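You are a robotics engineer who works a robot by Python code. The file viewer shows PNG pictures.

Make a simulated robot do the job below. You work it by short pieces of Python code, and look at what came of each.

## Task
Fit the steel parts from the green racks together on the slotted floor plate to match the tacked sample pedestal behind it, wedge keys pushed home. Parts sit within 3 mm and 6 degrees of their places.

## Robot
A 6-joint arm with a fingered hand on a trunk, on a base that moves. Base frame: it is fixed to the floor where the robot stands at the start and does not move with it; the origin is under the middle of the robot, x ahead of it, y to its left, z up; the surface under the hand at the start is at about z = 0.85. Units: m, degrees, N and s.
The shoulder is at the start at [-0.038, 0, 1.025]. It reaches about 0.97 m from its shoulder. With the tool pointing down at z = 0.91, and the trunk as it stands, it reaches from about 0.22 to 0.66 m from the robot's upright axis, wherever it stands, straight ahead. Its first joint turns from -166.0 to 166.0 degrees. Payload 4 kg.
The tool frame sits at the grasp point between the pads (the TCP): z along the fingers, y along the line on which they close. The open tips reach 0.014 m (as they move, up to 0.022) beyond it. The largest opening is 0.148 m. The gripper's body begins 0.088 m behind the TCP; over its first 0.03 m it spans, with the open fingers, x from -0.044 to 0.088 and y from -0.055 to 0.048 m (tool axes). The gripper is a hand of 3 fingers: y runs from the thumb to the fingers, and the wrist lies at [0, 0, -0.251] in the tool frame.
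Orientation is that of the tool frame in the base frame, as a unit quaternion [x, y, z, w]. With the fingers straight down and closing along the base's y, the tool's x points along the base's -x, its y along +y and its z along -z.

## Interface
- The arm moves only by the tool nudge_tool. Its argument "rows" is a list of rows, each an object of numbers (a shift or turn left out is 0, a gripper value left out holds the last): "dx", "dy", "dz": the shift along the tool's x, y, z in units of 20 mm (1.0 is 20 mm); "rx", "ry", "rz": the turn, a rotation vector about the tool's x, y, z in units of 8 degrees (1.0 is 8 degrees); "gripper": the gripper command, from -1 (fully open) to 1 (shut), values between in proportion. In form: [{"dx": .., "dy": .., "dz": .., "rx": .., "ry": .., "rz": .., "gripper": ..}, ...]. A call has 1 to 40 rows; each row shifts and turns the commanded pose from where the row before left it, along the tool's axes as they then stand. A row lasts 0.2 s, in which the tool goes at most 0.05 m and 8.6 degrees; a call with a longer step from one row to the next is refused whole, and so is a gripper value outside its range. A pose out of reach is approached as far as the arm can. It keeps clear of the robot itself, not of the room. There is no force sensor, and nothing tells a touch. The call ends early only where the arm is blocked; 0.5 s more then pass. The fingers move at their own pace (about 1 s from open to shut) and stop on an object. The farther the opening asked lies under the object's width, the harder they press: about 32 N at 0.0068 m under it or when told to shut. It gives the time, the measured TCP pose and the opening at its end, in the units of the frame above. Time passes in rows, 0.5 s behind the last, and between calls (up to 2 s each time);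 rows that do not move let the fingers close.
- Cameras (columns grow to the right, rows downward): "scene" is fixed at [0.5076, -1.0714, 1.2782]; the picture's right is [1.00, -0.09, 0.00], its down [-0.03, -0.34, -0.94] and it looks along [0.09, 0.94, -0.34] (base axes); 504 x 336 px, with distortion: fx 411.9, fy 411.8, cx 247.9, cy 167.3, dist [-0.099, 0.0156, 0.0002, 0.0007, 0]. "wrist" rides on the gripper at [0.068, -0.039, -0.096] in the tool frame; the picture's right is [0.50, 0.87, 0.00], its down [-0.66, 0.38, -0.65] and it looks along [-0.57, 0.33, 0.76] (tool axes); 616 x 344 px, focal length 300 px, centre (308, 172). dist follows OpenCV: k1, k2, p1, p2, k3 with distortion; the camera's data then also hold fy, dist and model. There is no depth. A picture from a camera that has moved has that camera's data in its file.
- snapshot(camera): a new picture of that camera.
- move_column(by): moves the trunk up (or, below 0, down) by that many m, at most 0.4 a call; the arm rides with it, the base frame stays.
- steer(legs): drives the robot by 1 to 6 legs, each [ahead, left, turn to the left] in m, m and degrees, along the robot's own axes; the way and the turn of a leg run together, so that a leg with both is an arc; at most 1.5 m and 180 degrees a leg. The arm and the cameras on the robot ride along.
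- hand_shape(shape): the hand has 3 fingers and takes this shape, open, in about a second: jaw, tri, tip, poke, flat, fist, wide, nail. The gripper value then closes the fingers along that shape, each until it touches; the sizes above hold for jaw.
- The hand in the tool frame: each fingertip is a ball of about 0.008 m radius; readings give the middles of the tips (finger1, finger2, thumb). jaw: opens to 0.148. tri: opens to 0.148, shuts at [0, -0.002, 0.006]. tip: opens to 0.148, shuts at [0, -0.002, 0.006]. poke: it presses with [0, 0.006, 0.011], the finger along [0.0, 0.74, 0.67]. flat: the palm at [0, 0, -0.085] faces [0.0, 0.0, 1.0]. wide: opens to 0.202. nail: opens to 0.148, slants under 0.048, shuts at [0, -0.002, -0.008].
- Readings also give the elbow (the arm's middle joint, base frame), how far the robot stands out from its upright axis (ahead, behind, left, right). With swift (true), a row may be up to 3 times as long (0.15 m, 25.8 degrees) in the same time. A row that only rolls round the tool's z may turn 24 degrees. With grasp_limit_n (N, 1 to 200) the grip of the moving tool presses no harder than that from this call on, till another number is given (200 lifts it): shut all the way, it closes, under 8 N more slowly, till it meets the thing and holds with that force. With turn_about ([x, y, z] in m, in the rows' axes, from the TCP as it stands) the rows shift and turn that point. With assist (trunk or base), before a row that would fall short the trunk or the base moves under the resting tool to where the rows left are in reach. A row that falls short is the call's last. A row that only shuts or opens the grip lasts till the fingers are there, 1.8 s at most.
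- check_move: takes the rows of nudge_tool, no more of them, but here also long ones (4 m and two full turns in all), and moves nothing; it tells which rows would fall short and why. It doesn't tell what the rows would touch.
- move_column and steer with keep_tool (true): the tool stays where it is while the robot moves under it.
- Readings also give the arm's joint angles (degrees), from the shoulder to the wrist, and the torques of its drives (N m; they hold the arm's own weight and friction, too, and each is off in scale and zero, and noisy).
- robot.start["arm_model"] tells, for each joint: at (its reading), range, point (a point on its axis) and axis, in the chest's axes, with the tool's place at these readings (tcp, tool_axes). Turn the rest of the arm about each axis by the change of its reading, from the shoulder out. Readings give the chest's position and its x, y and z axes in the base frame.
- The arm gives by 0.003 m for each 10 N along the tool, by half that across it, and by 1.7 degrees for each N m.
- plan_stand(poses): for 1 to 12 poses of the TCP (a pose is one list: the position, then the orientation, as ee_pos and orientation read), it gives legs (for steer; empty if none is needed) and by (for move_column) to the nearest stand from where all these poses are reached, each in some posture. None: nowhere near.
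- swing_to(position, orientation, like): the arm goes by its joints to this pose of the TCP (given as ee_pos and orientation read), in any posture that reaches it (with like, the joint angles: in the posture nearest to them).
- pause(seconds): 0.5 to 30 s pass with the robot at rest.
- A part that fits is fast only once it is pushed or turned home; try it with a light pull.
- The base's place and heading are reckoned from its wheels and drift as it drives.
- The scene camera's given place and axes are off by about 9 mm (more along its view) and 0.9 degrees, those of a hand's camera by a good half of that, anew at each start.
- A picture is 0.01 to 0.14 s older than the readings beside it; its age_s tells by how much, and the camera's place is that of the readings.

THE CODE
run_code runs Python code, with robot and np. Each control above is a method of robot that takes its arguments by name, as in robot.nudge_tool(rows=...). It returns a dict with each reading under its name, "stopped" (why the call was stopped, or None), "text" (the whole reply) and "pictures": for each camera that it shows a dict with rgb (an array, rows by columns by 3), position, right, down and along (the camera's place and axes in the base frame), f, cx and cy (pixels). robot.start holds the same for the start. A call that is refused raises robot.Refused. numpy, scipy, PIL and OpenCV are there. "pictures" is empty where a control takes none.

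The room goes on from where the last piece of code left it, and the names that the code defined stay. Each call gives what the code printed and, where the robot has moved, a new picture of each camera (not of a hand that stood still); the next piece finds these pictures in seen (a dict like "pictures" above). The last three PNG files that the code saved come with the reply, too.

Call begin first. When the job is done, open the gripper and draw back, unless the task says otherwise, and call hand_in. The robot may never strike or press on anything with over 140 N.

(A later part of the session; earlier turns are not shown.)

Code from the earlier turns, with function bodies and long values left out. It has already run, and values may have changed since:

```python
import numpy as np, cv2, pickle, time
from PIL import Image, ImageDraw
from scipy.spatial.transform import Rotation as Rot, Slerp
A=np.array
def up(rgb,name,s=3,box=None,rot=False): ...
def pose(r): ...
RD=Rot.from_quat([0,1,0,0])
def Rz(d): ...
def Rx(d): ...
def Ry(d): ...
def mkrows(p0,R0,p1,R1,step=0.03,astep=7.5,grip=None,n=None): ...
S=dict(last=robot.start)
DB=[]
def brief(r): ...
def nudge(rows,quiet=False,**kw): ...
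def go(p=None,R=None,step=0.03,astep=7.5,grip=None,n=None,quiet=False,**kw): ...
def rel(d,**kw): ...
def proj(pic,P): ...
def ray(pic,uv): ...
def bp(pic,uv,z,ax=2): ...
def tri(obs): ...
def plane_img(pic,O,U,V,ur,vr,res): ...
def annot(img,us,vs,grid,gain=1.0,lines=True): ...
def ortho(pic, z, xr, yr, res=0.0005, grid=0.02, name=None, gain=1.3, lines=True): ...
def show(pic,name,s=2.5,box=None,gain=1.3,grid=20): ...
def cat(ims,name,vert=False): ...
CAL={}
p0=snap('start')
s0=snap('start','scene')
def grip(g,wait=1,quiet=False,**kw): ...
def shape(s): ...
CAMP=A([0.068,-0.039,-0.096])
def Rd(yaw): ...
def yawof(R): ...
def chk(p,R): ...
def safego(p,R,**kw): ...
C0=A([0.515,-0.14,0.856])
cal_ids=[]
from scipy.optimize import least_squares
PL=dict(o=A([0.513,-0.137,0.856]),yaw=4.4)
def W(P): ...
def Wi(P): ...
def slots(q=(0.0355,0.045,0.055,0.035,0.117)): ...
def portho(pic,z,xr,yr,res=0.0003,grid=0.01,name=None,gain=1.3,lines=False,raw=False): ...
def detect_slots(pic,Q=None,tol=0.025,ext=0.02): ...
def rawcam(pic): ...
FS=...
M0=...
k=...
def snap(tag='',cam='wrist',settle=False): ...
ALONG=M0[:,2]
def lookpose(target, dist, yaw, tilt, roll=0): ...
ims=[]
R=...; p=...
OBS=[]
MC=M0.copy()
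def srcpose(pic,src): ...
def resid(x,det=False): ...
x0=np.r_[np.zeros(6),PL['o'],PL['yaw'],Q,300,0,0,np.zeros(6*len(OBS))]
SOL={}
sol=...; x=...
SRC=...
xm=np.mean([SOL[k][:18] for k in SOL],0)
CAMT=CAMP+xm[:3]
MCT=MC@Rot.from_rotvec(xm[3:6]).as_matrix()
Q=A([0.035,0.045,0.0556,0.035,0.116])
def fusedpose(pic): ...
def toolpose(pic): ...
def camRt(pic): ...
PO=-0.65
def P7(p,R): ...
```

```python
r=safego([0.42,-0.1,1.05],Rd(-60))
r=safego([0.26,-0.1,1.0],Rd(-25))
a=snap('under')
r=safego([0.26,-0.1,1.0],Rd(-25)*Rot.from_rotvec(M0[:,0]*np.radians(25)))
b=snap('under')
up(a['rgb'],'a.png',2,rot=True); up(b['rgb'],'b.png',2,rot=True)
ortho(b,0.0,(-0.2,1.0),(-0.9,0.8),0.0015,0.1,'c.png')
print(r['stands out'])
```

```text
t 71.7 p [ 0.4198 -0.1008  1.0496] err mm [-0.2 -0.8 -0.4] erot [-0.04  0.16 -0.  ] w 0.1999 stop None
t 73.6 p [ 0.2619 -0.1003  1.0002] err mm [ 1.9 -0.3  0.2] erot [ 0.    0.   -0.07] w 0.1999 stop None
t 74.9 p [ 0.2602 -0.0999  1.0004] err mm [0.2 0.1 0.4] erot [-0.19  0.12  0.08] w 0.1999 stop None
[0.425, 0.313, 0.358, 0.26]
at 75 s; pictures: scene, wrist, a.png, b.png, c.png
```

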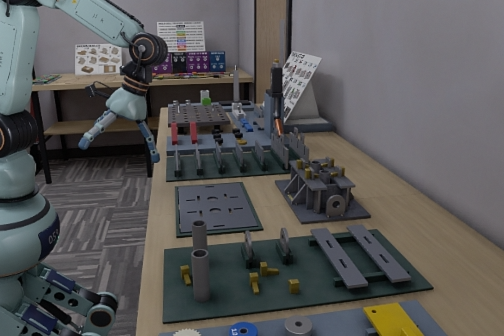

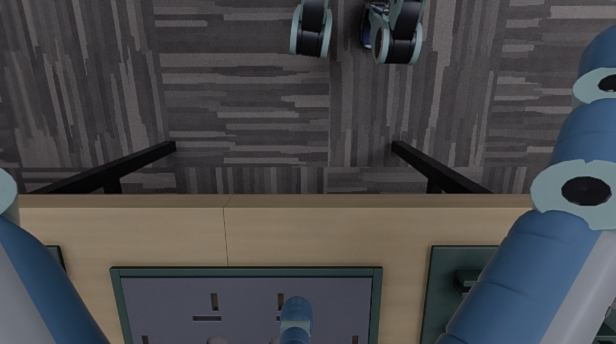

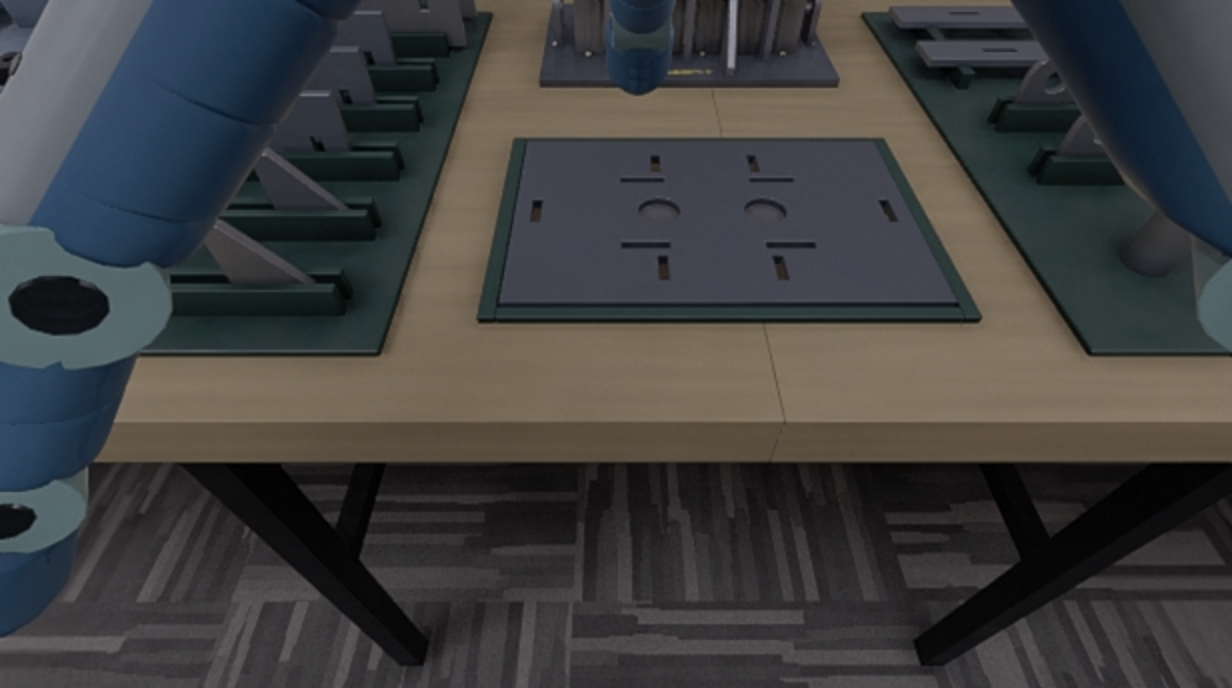

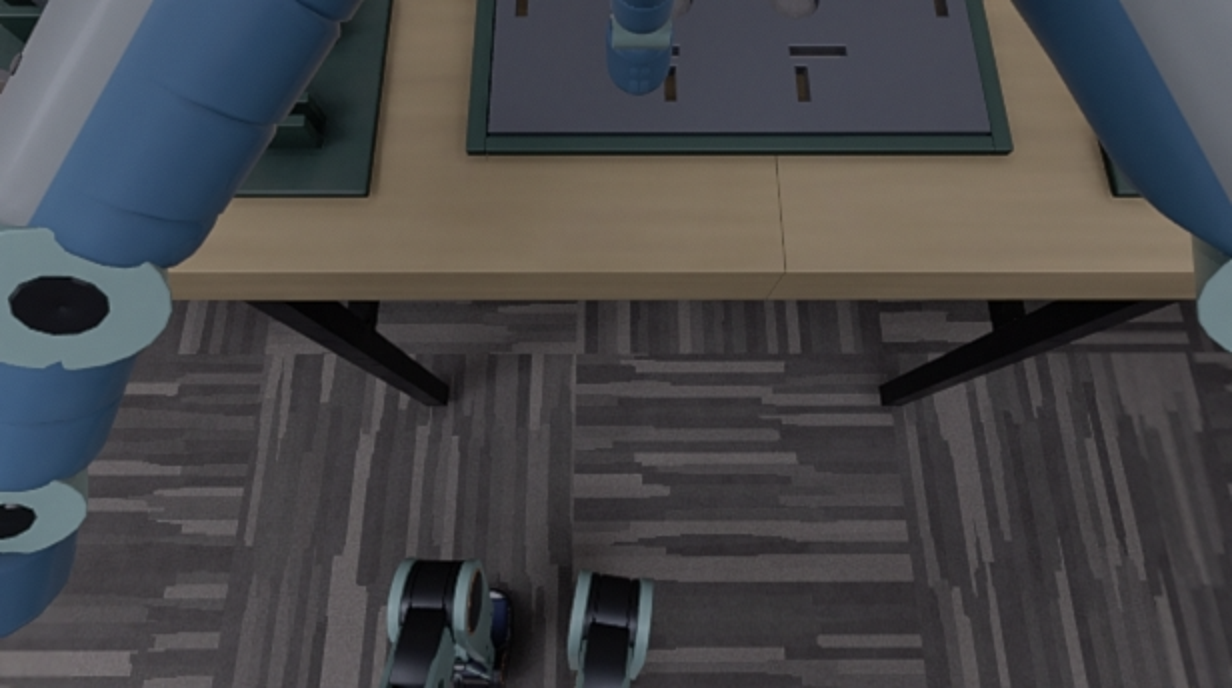

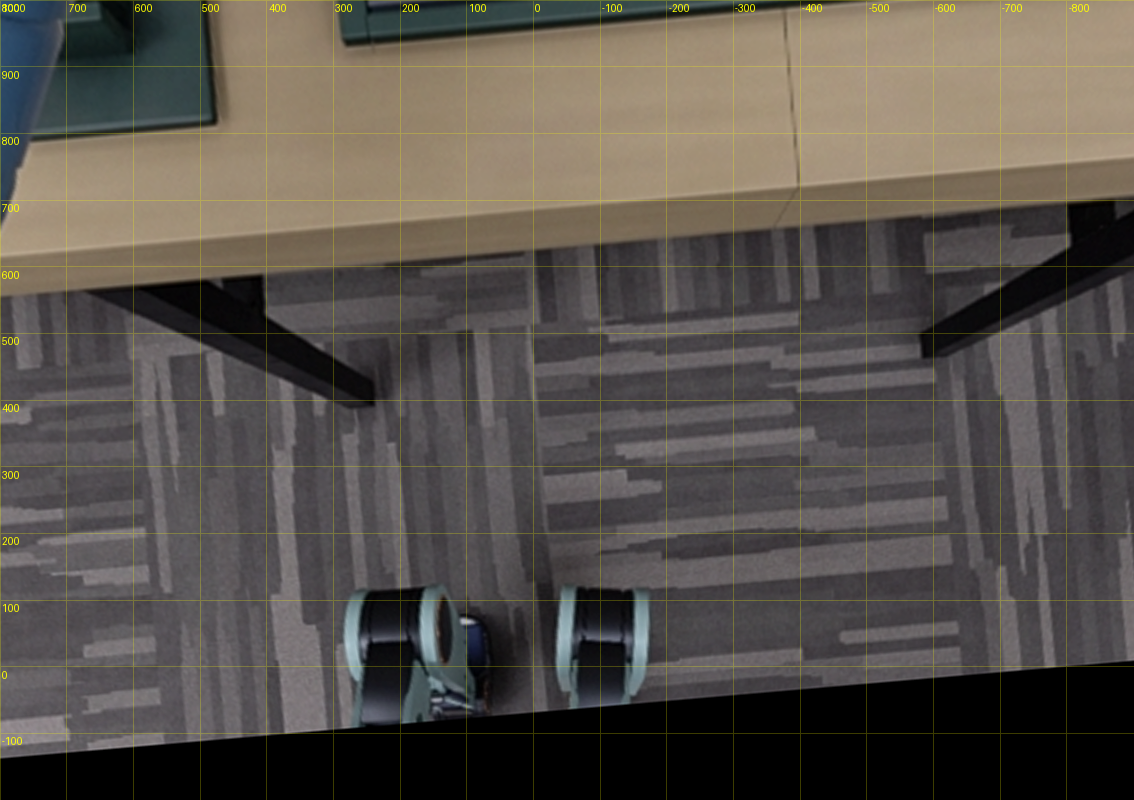

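```python
print('edge',bp(b,[[100,207],[308,207],[500,207]],0.851))
r=safego([0.42,-0.1,1.05],Rd(-60))
r=safego([0.52,-0.05,1.1],Rd(-200))
a=snap('robot'); s=snap('','scene')
r=safego([0.52,-0.05,1.1],Rd(-200)*Rot.from_rotvec(M0[:,0]*np.radians(-25)))
a2=snap('robot')
up(a['rgb'],'a.png',2,rot=True); up(a2['rgb'],'b.png',2,rot=True)
for uv in ([59,228],[118,303],[45,170]): print(uv,bp(s,uv,0.0,1),bp(s,uv,-0.12,1))
```

```text
edge [[ 0.3539 -0.2903  0.851 ]
 [ 0.336  -0.0855  0.851 ]
 [ 0.3195  0.1029  0.851 ]]
t 76.5 p [ 0.4218 -0.0979  1.0506] err mm [1.8 2.1 0.6] erot [ 0.02  0.26 -0.16] w 0.1999 stop None
t 80.7 p [ 0.5214 -0.0491  1.1001] err mm [1.4 0.9 0.1] erot [ 0.02  0.11 -0.15] w 0.1999 stop None
NOT REACHABLE [ 0.52 -0.05  1.1 ] would fall short: row 1 (row 1: joint 5 at its end (1 is at the shoulder); short by 0.0 m and 7.0 degrees; the last pose is in reach with the trunk moved by 0.1 m; with assist the robot looks for a place from which the rows are in reach)
fingertips at the last pose, as now bent (base frame): [[0.592, -0.135, 1.087], [0.429, -0.066, 1.154], [0.559, 0.052, 1.09]]
[59, 228] [0.0665 0.     0.7237] [ 0.1159 -0.12    0.7858]
[118, 303] [0.2042 0.     0.4549] [ 0.2382 -0.12    0.5471]
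[45, 170] [0.0563 0.     0.9012] [ 0.1069 -0.12    0.9434]
at 81 s; pictures: scene, wrist, a.png, b.png
```

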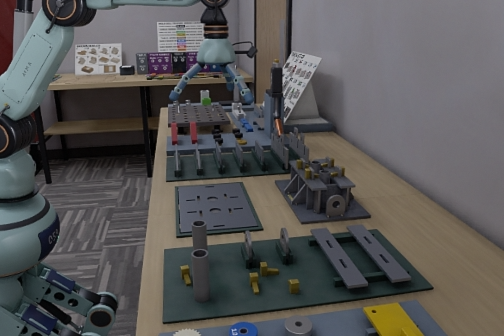

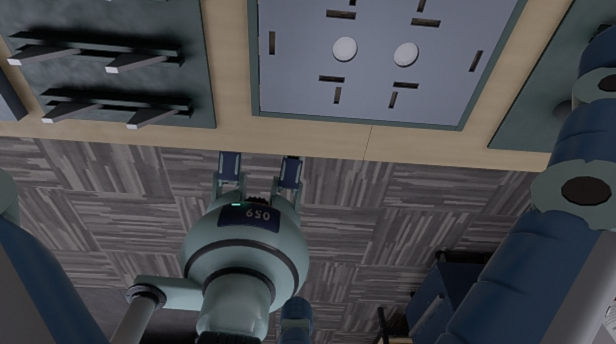

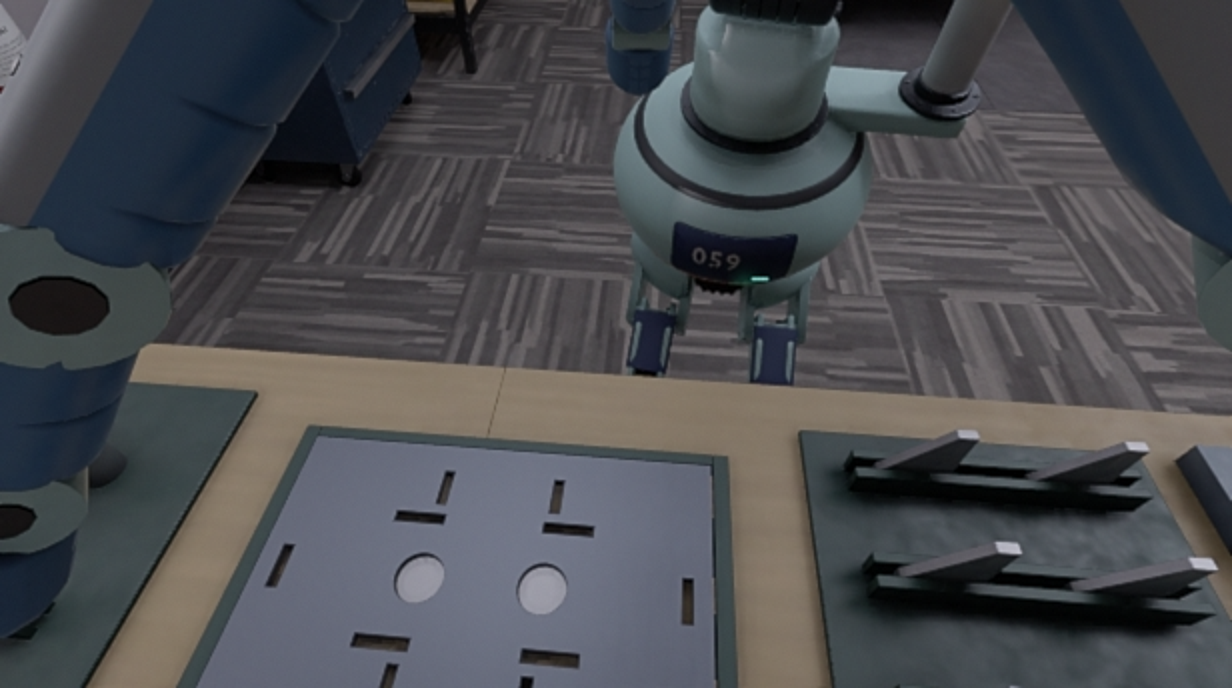

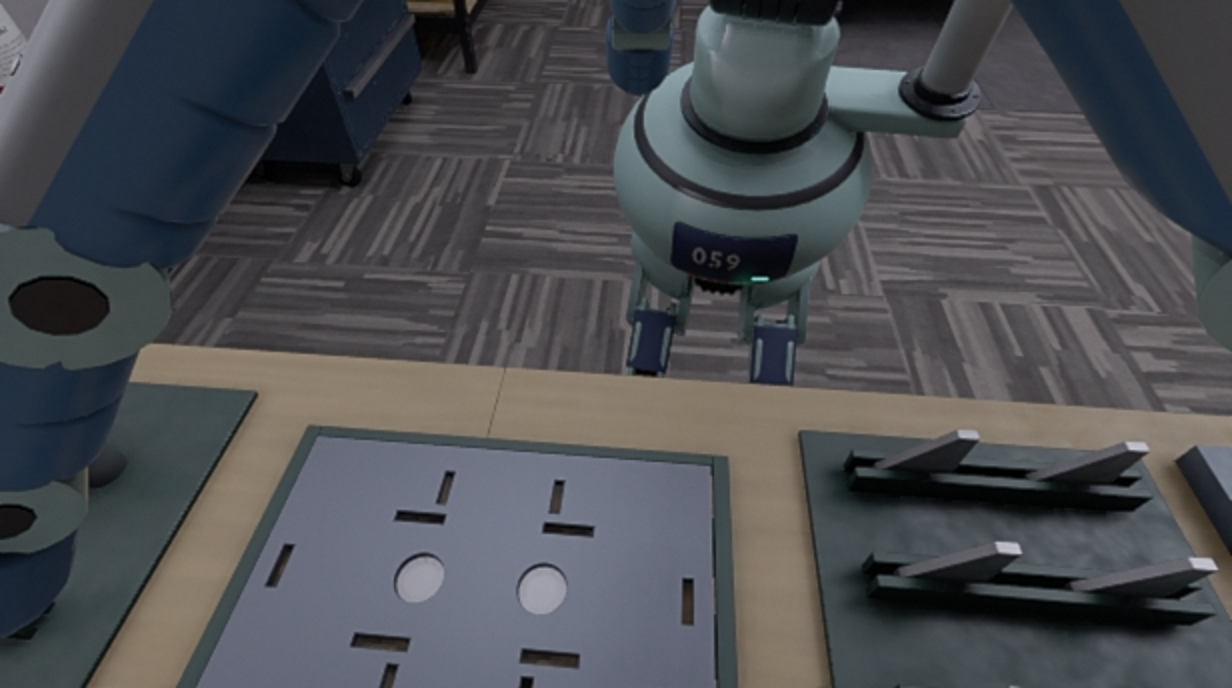

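```python
G=[dict(o=PL['o'].copy(),yaw=float(PL['yaw']))]; S['ep']=0
for pic in DB: pic['ep']=0
def toP(p,R=None,ep=None):
    g=G[S['ep'] if ep is None else ep]; Rg=Rz(-g['yaw'])
    q=Rg.apply(A(p,float)-g['o'])
    return q if R is None else (q,Rg*R)
def toB(p,R=None,ep=None):
    g=G[S['ep'] if ep is None else ep]; Rg=Rz(g['yaw'])
    q=Rg.apply(A(p,float))+g['o']
    return q if R is None else (q,Rg*R)
def snap(tag='',cam='wrist',settle=False):
    if settle: S['last']=robot.pause(seconds=0.5)
    r=robot.snapshot(camera=cam); pic=dict(r['pictures'][cam])
    pic['tp'],pic['tR']=pose(S['last']); pic['tag']=tag; pic['cam']=cam; pic['state']={k:v for k,v in S['last'].items() if k not in('pictures','text')}
    pic['cp'],pic['cR']=S['cp'].copy(),S['cR']; pic['ep']=S['ep']
    DB.append(pic); pic['id']=len(DB)-1
    return pic
def toolpose(pic):
    if 'fix' in pic: return pic['fix']
    if 'fused' not in pic: pic['fused']=fusedpose(pic)
    p,R=toP(pic['fused'][0],Rot.from_matrix(pic['fused'][1]),pic['ep']); return p,R.as_matrix()
Rc,t=rawcam(s0); t,Rr=toP(t,Rot.from_matrix(Rc),0); SC=dict(t=t,R=Rr.as_matrix())
def camRt(pic):
    if pic['cam']=='wrist':
        tp,Rm=toolpose(pic); return Rm@MCT,tp+Rm@CAMT
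    return SC['R'],SC['t']
PL=dict(o=np.zeros(3),yaw=0.0)
def cur(): return toP(S['cp'],S['cR'])
def meas(): return toP(*pose(S['last']))
def brief(r):
    p,R=toP(*pose(r)); cp,cR=cur()
    e=np.degrees((R*cR.inv()).as_rotvec())
    print('t %.0f'%r['time'],'p',np.round(p*1e3,1),'err',np.round((p-cp)*1e3,1),'erot',np.round(e,2),'w',r['gripper_width'],r['stopped'] or '')
def mv(p=None,R=None,check=True,**kw):
    cp,cR=cur(); p=cp if p is None else A(p,float); R=cR if R is None else (Rd(R) if np.isscalar(R) else R)
    pb,Rb=toB(p,R)
    if check:
        t=chk(pb,Rb)
        if not t.startswith('every row is in reach'):
            raise RuntimeError('NOT REACHABLE %s %s'%(np.round(p,3),t[:500]))
    return go(pb,Rb,**kw)
def mrel(d,**kw): return mv(cur()[0]+A(d,float),**kw)
def can(p,R):
    R=Rd(R) if np.isscalar(R) else R
    t=chk(*toB(p,R)); return t.split('\n')[0][:400]
def sync():
    S['cp'],S['cR']=pose(S['last'])
s1=snap('','scene')
o=detect_slots(s1,Q,tol=0.03,ext=0.03); print(len(o),[(j,np.round((v[1]-slots(Q)[j][:2])*1e3,1)) for j,v in o.items()])
show(s1,'a.png',8,(165,170,275,245),grid=10)
```

```text
5 [(6, array([  4.7, -23.7])), (8, array([  5. , -21.3])), (0, array([  6.2, -22.7])), (4, array([  6.3, -23.4])), (5, array([  5.9, -25.6]))]
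at 81 s; pictures: a.png
```

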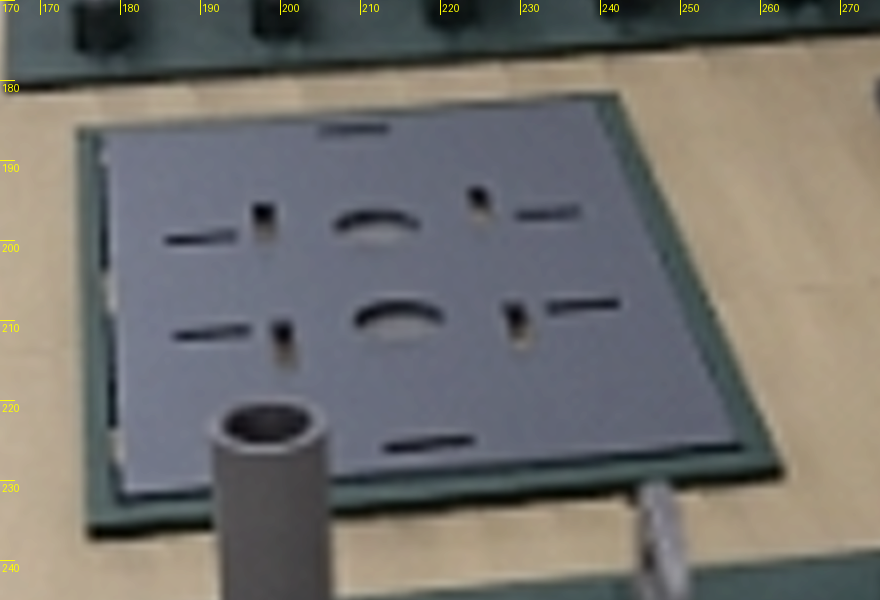

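```python
SL=A(slots(Q))
sobs=[([0,0.116,0],[209.1,186.3]),([0,-0.116,0],[218.6,225.5]),([-0.0556,0.035,0],[190.0,199.7]),([-0.0556,-0.035,0],[191.4,211.7]),([0.0556,0.035,0],[233.5,196.7]),([0.0556,-0.035,0],[237.9,208.2])]
SC0=dict(SC)
def fitscene():
    def f(c):
        SC['t']=SC0['t']+c[:3]; SC['R']=SC0['R']@Rot.from_rotvec(c[3:]).as_matrix()
        return np.r_[np.concatenate([(proj(s1,P)-uv)/0.2 for P,uv in sobs]),c[:3]/0.008,c[3:]/0.012]
    s=least_squares(f,np.zeros(6),x_scale=0.01); print(s.x,f(s.x).round(1))
fitscene()
mv([0.0,0.1,0.2],-120)
ims=[]
V={}
for nm,p,yaw in (('L1',[-0.10,0.2,0.17],0),('L2',[0.0,0.22,0.17],-10),('L3',[0.09,0.22,0.17],-25)):
    print(can(p,yaw))
    try: mv(p,yaw)
    except RuntimeError as e: print(e); continue
    V[nm]=snap(nm); ims.append(Image.fromarray(V[nm]['rgb']).rotate(180).resize((1232,688),Image.BICUBIC))
for i,im in enumerate(ims): im.save('abc'[i]+'.png')
```

```text
[-0.0027  0.0062  0.0035  0.0043 -0.0048 -0.0015] [-0.1  0.2  0.   0.1  0.1  0.2  0.1 -0.3  0.4 -0.1 -0.5 -0.1 -0.3  0.8  0.4  0.4 -0.4 -0.1]
t 84 p [  0.9  99.3 200. ] err [ 0.9 -0.7 -0. ] erot [ 0.05 -0.1  -0.12] w 0.1999 
every row is in reach
t 87 p [-97.7 200.2 168.6] err [ 2.3  0.2 -1.4] erot [-0.24 -0.22  0.11] w 0.1999 
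every row is in reach
t 88 p [  0.2 219.4 168.3] err [ 0.2 -0.6 -1.7] erot [-0.14 -0.21 -0.21] w 0.1999 
every row is in reach
t 89 p [ 88.1 219.  170.4] err [-1.9 -1.   0.4] erot [ 0.22 -0.06 -0.2 ] w 0.1999
at 89 s; pictures: scene, wrist, a.png, b.png, c.png
```

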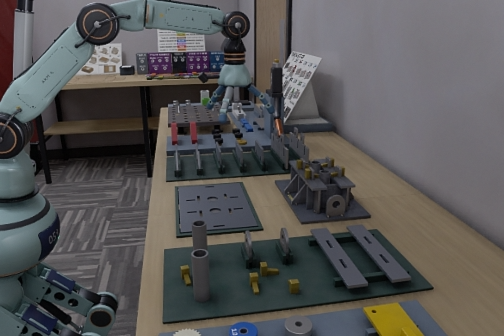

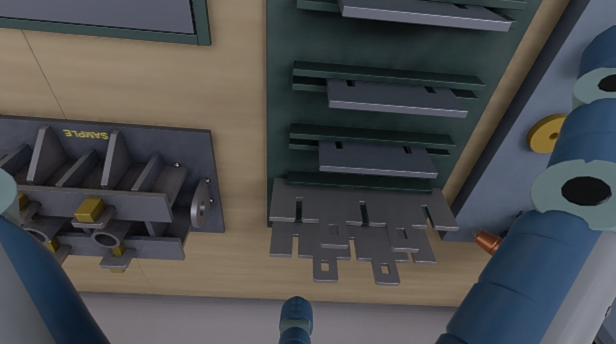

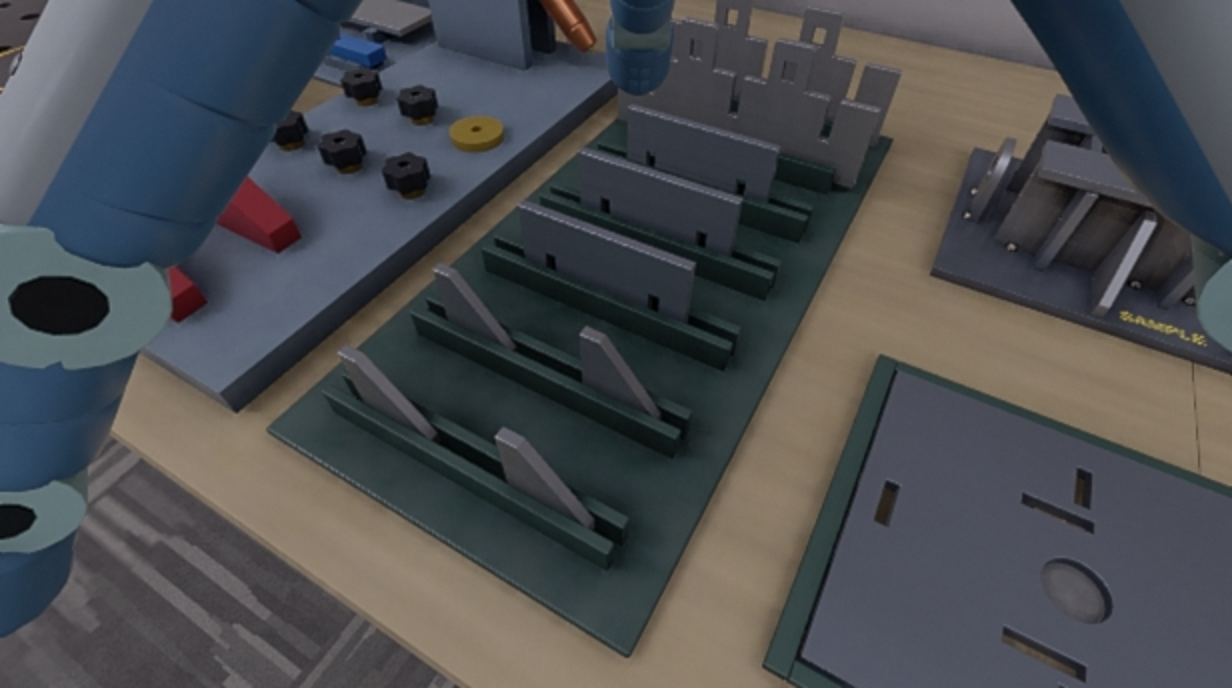

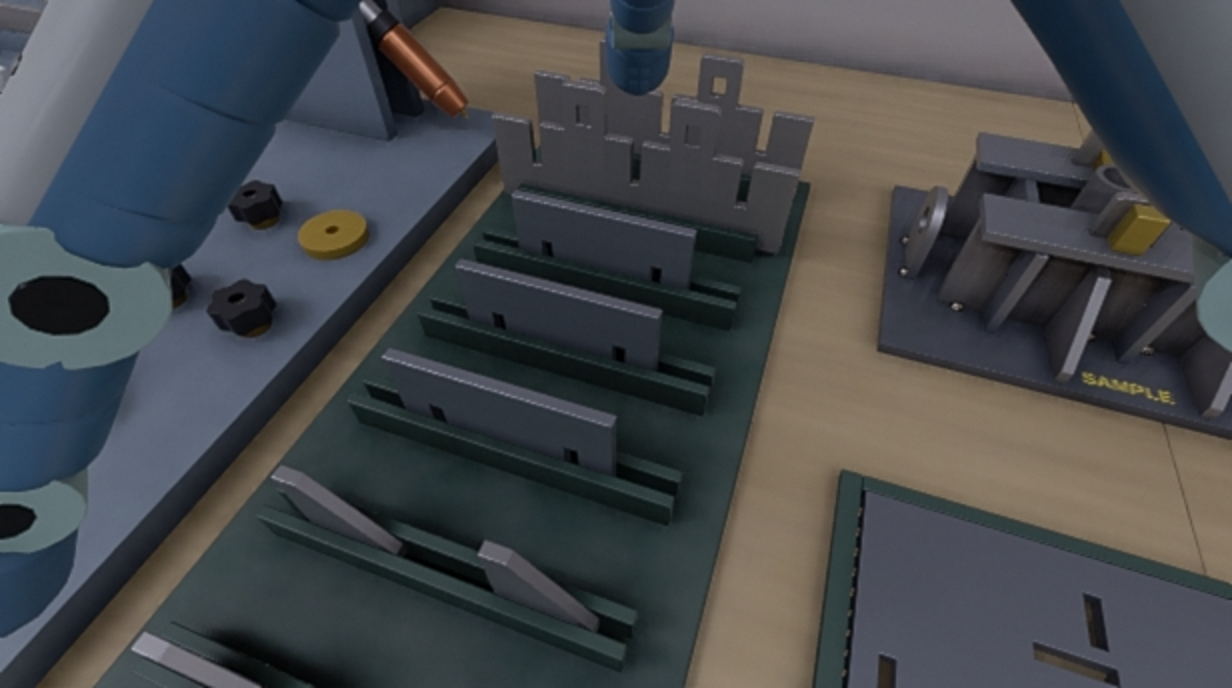

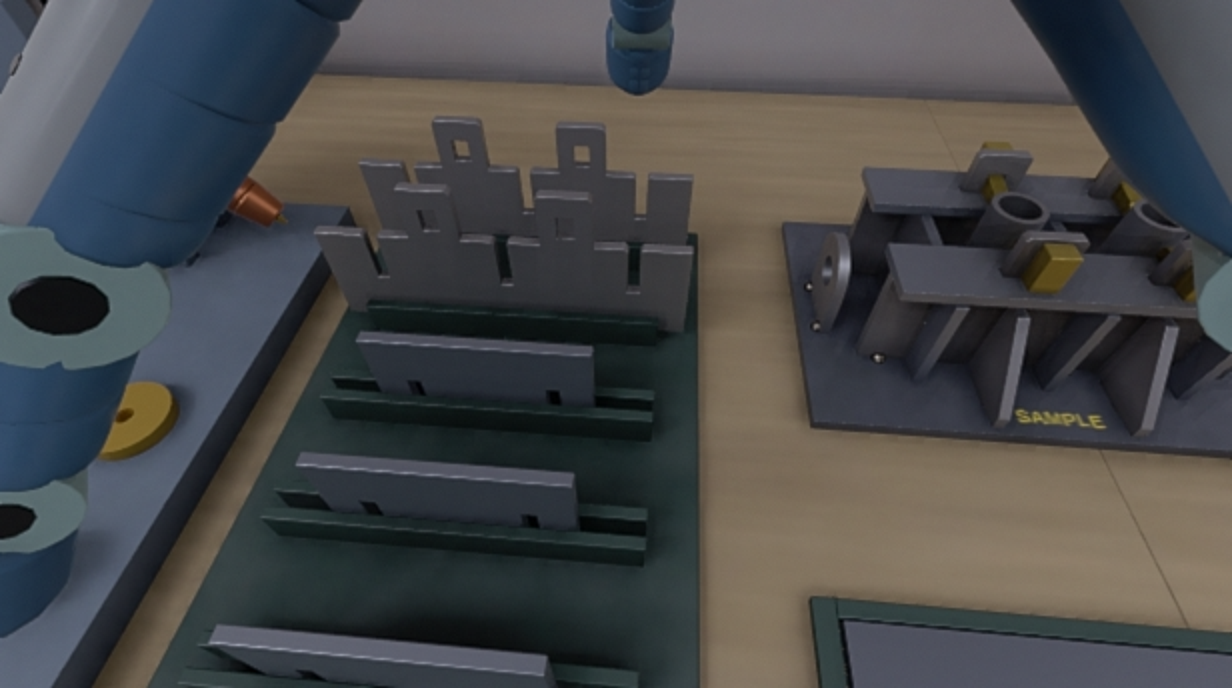

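```python
mv([-0.1,0.1,0.3],-60)
def col(by,keep=False):
    r=robot.move_column(by=by,keep_tool=keep) if keep else robot.move_column(by=by); S['last']=r; sync()
    print(by,r['ee_pos'],r['chest position'],r['chest axes'][0],r['trunk travel left (down, up)'],r['stands out'],r['stopped']); return r
ims=[]
col(0.1,True); ims.append(show(snap('','scene'),None,2,(0,0,260,336)))
col(-0.1,True)
col(-0.1,True); ims.append(show(snap('','scene'),None,2,(0,0,260,336)))
col(0.15,True)
cat(ims,'a.png')
```

```text
t 92 p [-100.1   99.9  300.3] err [-0.1 -0.1  0.3] erot [-0.03 -0.25 -0.08] w 0.1999 
0.1 [0.3948, -0.0453, 1.1574] [-0.0551, 0.0, 1.1274] [0.9909, 0.0, -0.1348] [-0.275, 0.042] [0.505, 0.28, 0.358, 0.26] None
-0.1 [0.3944, -0.046, 1.1579] [-0.0688, 0.0002, 1.0304] [0.9823, 0.0, -0.1873] [-0.175, 0.142] [0.504, 0.313, 0.358, 0.26] None
-0.1 [0.3943, -0.0459, 1.1581] [-0.0564, 0.0008, 0.9286] [0.974, 0.0, -0.2265] [-0.075, 0.242] [0.504, 0.316, 0.358, 0.26] None
0.15 [0.3946, -0.0456, 1.1577] [-0.0651, 0.0005, 1.0754] [0.9856, 0.0, -0.1692] [-0.225, 0.092] [0.504, 0.303, 0.358, 0.26] None
at 101 s; pictures: scene, wrist, a.png
```

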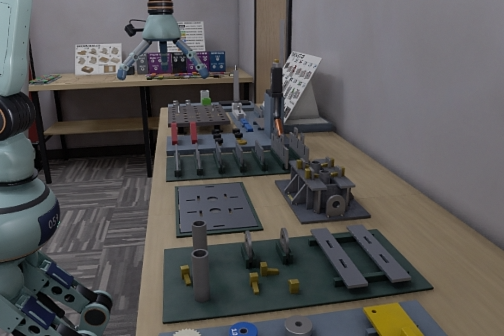

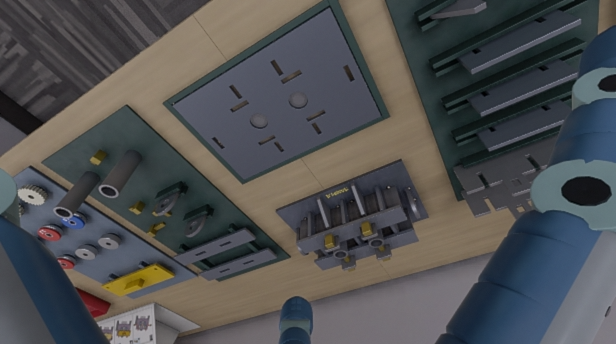

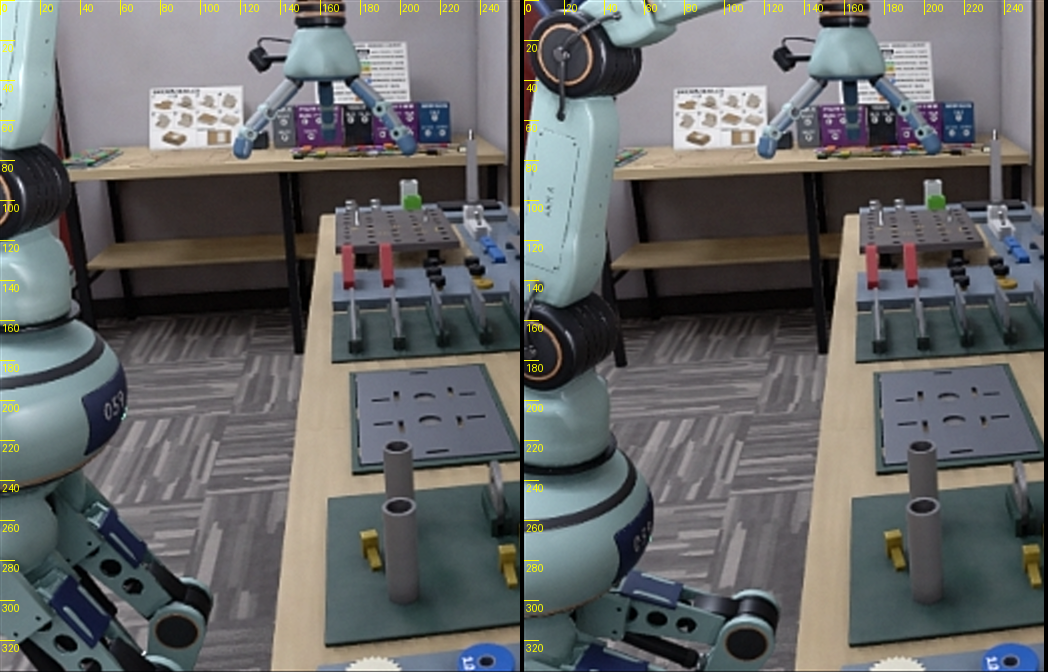

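```python
def robotP():
    x,y,h=S['last']['robot x, y, heading']; p=toP([x,y,0]); return p[0],p[1],h-G[S['ep']]['yaw']
def drive(x,y,h=0,keep=False):
    rx,ry,rh=robotP(); d=Rz(-rh).apply([x-rx,y-ry,0])
    legs=[]
    if abs(h-rh)>0.7:
        legs.append([0,0,float(h-rh)]); d=Rz(-h).apply([x-rx,y-ry,0])
    legs.append([float(d[0]),float(d[1]),0])
    r=robot.steer(legs=legs,keep_tool=True) if keep else robot.steer(legs=legs)
    S['last']=r; sync(); G.append(dict(o=G[S['ep']]['o'].copy(),yaw=G[S['ep']]['yaw'])); S['ep']=len(G)-1
    print('drove',np.round(robotP(),3),r['stopped'],'tool',meas()[0]); return r
def reloc(pics,tol=0.02,apply=True,usez=True):
    # refit this epoch's plate pose from the slots
    obs=[(p,detect_slots(p,Q,tol=tol,ext=tol)) for p in pics]; obs=[(p,o) for p,o in obs if len(o)>=2]
    print('reloc',[len(o) for p,o in obs])
    g=G[S['ep']]; g0=dict(o=g['o'].copy(),yaw=g['yaw']); SLq=A(slots(Q)); SLq[:,2]=0
    def f(x):
        g['o']=g0['o']+x[:3]; g['yaw']=g0['yaw']+np.degrees(x[3])
        return np.r_[np.concatenate([(proj(p,SLq[list(o),:3])-A([v[0] for v in o.values()])).ravel() for p,o in obs]),x[2]/0.0005]
    s=least_squares(f,np.zeros(4),x_scale=0.01,loss='soft_l1'); r=f(s.x)
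    print('shift',s.x[:3]*1e3,np.degrees(s.x[3]),'rms',r.std())
    if not apply: g['o']=g0['o']; g['yaw']=g0['yaw']
def pnp(pic,o=None,sp=0.0008,sr=0.15,verbose=True):
    # correct this picture's tool pose from the slots seen in it
    pic.pop('fix',None); tp,Rm=toolpose(pic)
    if o is None: o=detect_slots(pic,Q,tol=0.005,ext=0.006)
    if len(o)<1: print('no slots'); return
    SLq=A(slots(Q)); SLq[:,2]=0
    def f(x):
        pic['fix']=(tp+x[:3],Rot.from_rotvec(x[3:]).as_matrix()@Rm)
        return np.r_[((proj(pic,SLq[list(o),:3])-A([v[0] for v in o.values()]))/0.15).ravel(),x[:3]/sp,x[3:]/np.radians(sr)]
    s=least_squares(f,np.zeros(6),x_scale=0.001,loss='soft_l1',f_scale=2); r=f(s.x)
    if verbose: print('pnp',len(o),np.round(s.x[:3]*1e3,2),np.degrees(s.x[3:]).round(2),'rms',round(r[:-6].std()*0.15,2))
    return s.x
col(0.05,True)
print(robotP())
drive(-0.295,0.12)
ps=[]
for p,yaw in (([0.0,0.08,0.2],-100),([0.0,0.06,0.14],-130),([0.05,0.04,0.14],-170)):
    mv(p,yaw); ps.append(snap('loc'))
reloc(ps)
for p in ps: pnp(p)
```

```text
0.05 [0.3946, -0.0455, 1.1577] [-0.0542, 0.0004, 1.1269] [0.9911, 0.0, -0.1333] [-0.275, 0.042] [0.504, 0.279, 0.358, 0.26] None
(np.float64(-0.48861512798299994), np.float64(0.17961080035326613), -5.149221497424706)
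drove [-0.297  0.117  0.351] None tool [0.0966 0.0751 0.3001]
t 107 p [  1.4  79.7 200.8] err [ 1.4 -0.3  0.8] erot [-0.2  -0.3  -0.16] w 0.1999 
t 108 p [  0.4  59.  139.4] err [ 0.4 -1.  -0.6] erot [ 0.09 -0.21 -0.28] w 0.1999 
t 110 p [ 50.3  39.6 139.9] err [ 0.3 -0.4 -0.1] erot [ 0.12 -0.22 -0.23] w 0.1999 
reloc [9, 9, 6]
shift [ 0.2082 -0.3291  0.0371] 0.10873579638407213 rms 0.43179936336816815
pnp 9 [0.44 0.16 0.41] [ 0.04 -0.03  0.16] rms 0.05
pnp 9 [-0.16 -0.52 -0.87] [ 0.08  0.11 -0.06] rms 0.07
pnp 6 [-0.5  -0.7  -0.47] [ 0.04 -0.03 -0.01] rms 0.07
at 110 s; pictures: scene, wrist
```

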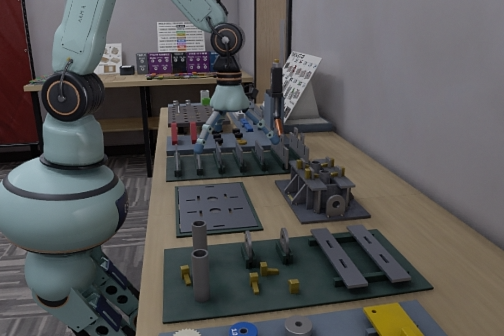

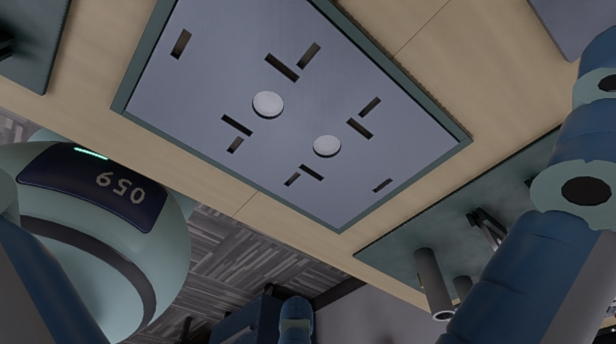

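```python
def big(pic,name,s=2.5,gain=1.4):
    im=Image.fromarray(np.clip(pic['rgb']*gain,0,255).astype(np.uint8)).rotate(180).resize((int(616*s),int(344*s)),Image.BICUBIC)
    if name: im.save(name)
    return im
mv([0.12,0.04,0.16],-100)
mv([0.19,0.0,0.14],-30); V['S1']=snap('S1')
mv([0.29,0.04,0.16],-120); V['S2']=snap('S2')
mv([0.34,0.02,0.15],-200); V['S3']=snap('S3')
big(V['S1'],'a.png');big(V['S2'],'b.png');big(V['S3'],'c.png')
```

```text
t 112 p [119.9  40.  160.4] err [-0.1  0.   0.4] erot [-0.07  0.09  0.06] w 0.1999 
t 115 p [189.3  -1.9 141.1] err [-0.7 -1.9  1.1] erot [ 0.07 -0.14 -0.12] w 0.1999 
t 117 p [290.5  38.3 159.3] err [ 0.5 -1.7 -0.7] erot [-0.05  0.1  -0.22] w 0.1999 
t 120 p [338.5  19.6 150.6] err [-1.5 -0.4  0.6] erot [ 0.05  0.22 -0.22] w 0.1999
at 120 s; pictures: scene, wrist, a.png, b.png, c.png
```

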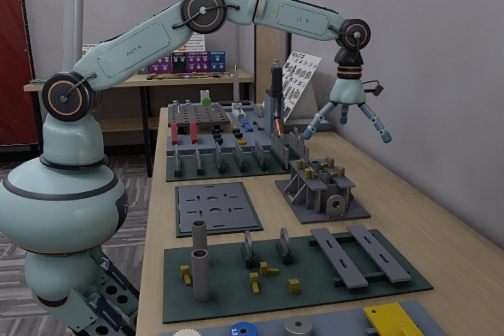

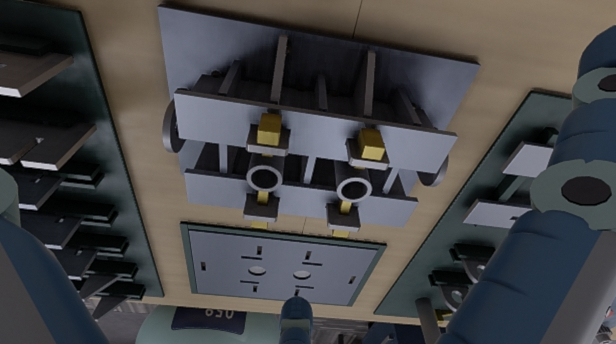

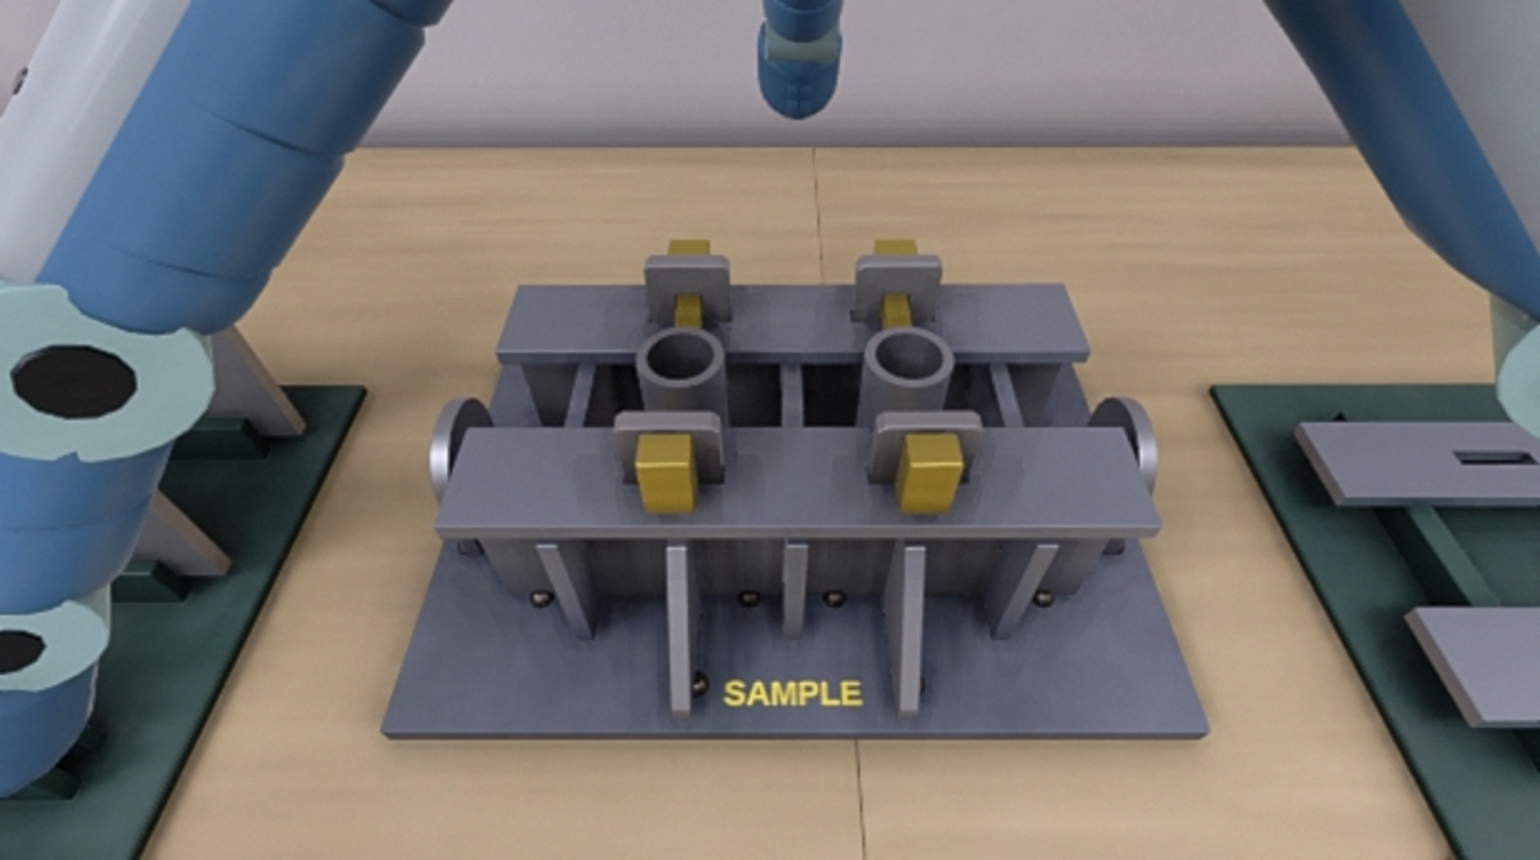

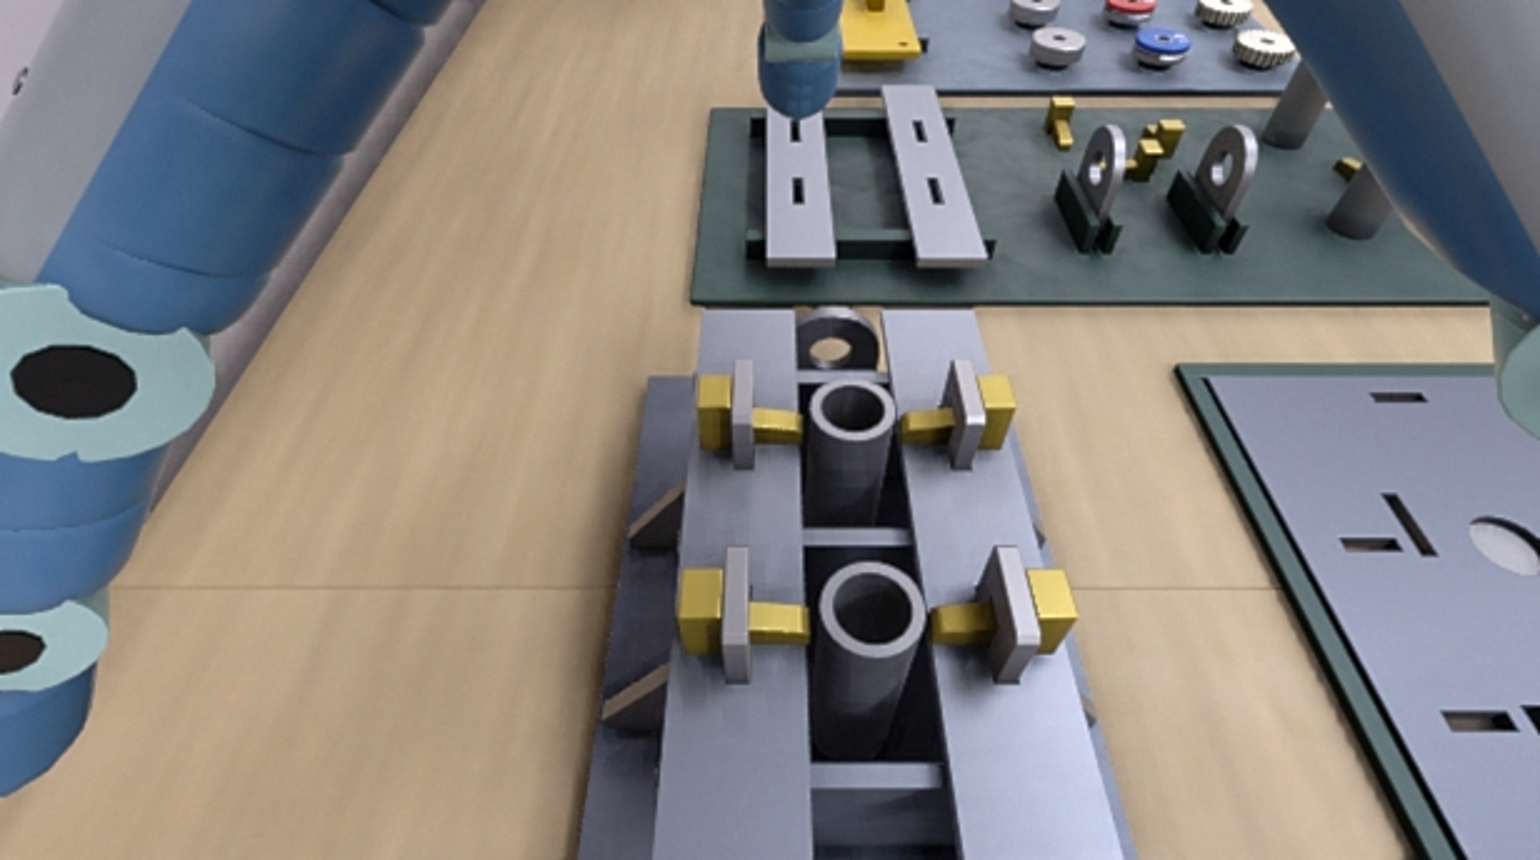

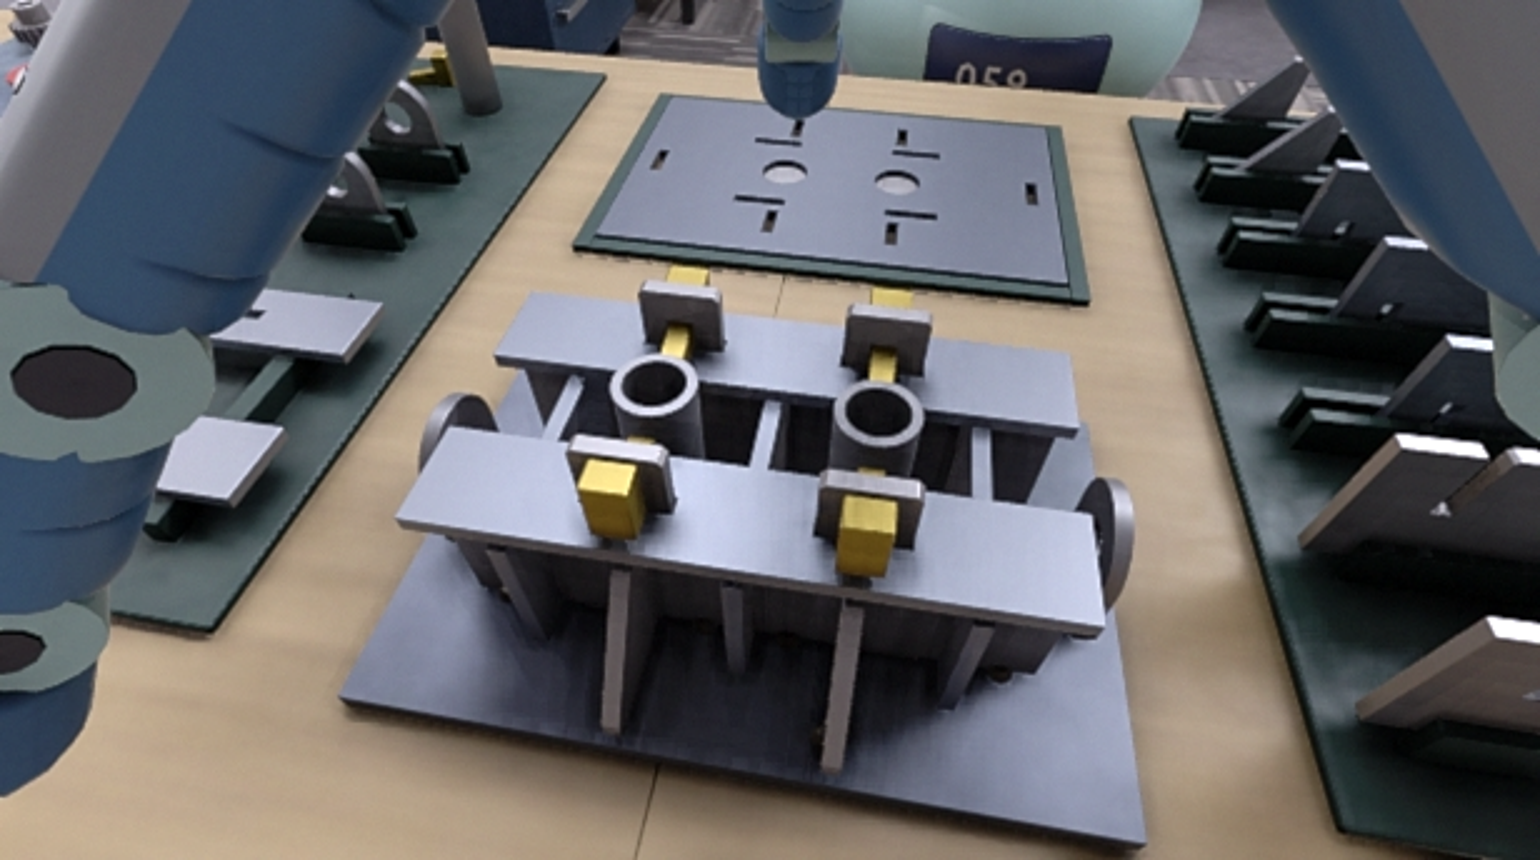

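```python
def B(u,v,s=2.5): # pixel of a 'big' (rotated) picture -> raw pixel
    return A([616-(u+0.5)/s-0.5,344-(v+0.5)/s-0.5])
S1,S2,S3=V['S1'],V['S2'],V['S3']
def T(nm,*o):
    X,e=tri([(p,B(*uv)) for p,uv in o]); print(nm,np.round(X*1e3,1),[list(x) for x in A(e).tolist()]); return X
T('near strap, outer right top',(S1,(1160,527)),(S2,(973,310)),(S3,(531,293)))
T('near strap, inner right top',(S1,(1122,429)),(S2,(883,310)),(S3,(495,356)))
T('far strap, inner right top',(S1,(1089,351)),(S2,(794,310)),(S3,(449,427)))
T('far strap, outer right top',(S1,(1064,285)),(S2,(703,310)),(S3,(396,519)))
T('near strap outer left',(S1,(436,527)),(S3,(1071,353)))
T('far strap outer left',(S1,(518,286)),(S3,(1104,626)))
T('tube R',(S1,(908,356)),(S2,(852,410)),(S3,(654,386)))
T('tube L',(S1,(680,357)),(S2,(871,609)),(S3,(877,415)))
print(bp(S1,[B(383,733),B(1209,733)],0),bp(S3,[B(340,697),B(1144,843)],0))
def vortho(pic,plane,c,ur,zr,res=0.0002,grid=0.01,name=None,gain=1.5,lines=True):
    if plane=='x': img,us,vs=plane_img(pic,[c,0,0],[0,1,0],[0,0,1],(ur[1],ur[0]),(zr[1],zr[0]),res)
    else: img,us,vs=plane_img(pic,[0,c,0],[1,0,0],[0,0,1],(ur[0],ur[1]),(zr[1],zr[0]),res)
    im=annot(img,us,vs,grid,gain,lines)
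    if name: im.save(name)
    return im
```

```text
near strap, outer right top [ 217.1 -101.1   65.5] [[-0.3, 0.2], [0.1, -0.5], [0.1, 0.2]]
near strap, inner right top [ 252.4 -101.    65.7] [[0.4, -0.1], [0.0, -0.4], [0.7, 0.5]]
far strap, inner right top [ 287.2 -101.    66.1] [[-0.2, 0.2], [-0.1, -0.2], [0.0, -0.0]]
far strap, outer right top [ 322.8 -101.4   65.6] [[0.5, 0.0], [-0.2, -0.3], [1.0, 0.3]]
near strap outer left [217.3  99.   66. ] [[1.2, 0.2], [0.9, -0.2]]
far strap outer left [322.7  98.9  65.8] [[0.1, 0.0], [0.2, -0.0]]
tube R [270.5 -36.   79.5] [[0.2, -0.0], [-0.1, 0.1], [0.2, -0.1]]
tube L [270.6  34.   79.2] [[0.0, 0.1], [-0.2, 0.1], [-0.0, -0.2]]
[[ 0.1844  0.1274  0.    ]
 [ 0.1839 -0.1304  0.    ]] [[ 0.3552 -0.13    0.    ]
 [ 0.3549  0.1282 -0.    ]]
at 120 s; pictures: none, as the robot has not moved
```

```python
mv([0.30,0.04,0.16],-140)
R=Rd(-120)*Rot.from_rotvec(M0[:,0]*np.radians(-15))
mv([0.27,0.10,0.125],R); V['S4']=snap('S4')
vortho(V['S4'],'y',0.034+0.004,(0.20,0.34),(0.04,0.105),0.0001,0.005,'a.png',lines=False)
big(V['S4'],'b.png')
mv([0.25,0.12,0.16],-110)
mv([0.17,0.22,0.16],-60)
mv([0.18,0.30,0.125],-30); V['W1']=snap('W1'); big(V['W1'],'c.png')
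```

```text
t 122 p [300.5  38.8 162.1] err [ 0.5 -1.2  2.1] erot [ 0.18 -0.18 -0.02] w 0.1999 
t 123 p [271.8  99.9 124.3] err [ 1.8 -0.1 -0.7] erot [ 0.26 -0.24  0.26] w 0.1999 
t 124 p [249.5 119.5 159.6] err [-0.5 -0.5 -0.4] erot [-0.16  0.04 -0.02] w 0.1999 
t 126 p [170.2 219.2 161.6] err [ 0.2 -0.8  1.6] erot [-0.1   0.06  0.07] w 0.1999 
t 127 p [179.3 301.  128.2] err [-0.7  1.   3.2] erot [-0.25 -0.04  0.13] w 0.1999
at 127 s; pictures: scene, wrist, a.png, b.png, c.png
```

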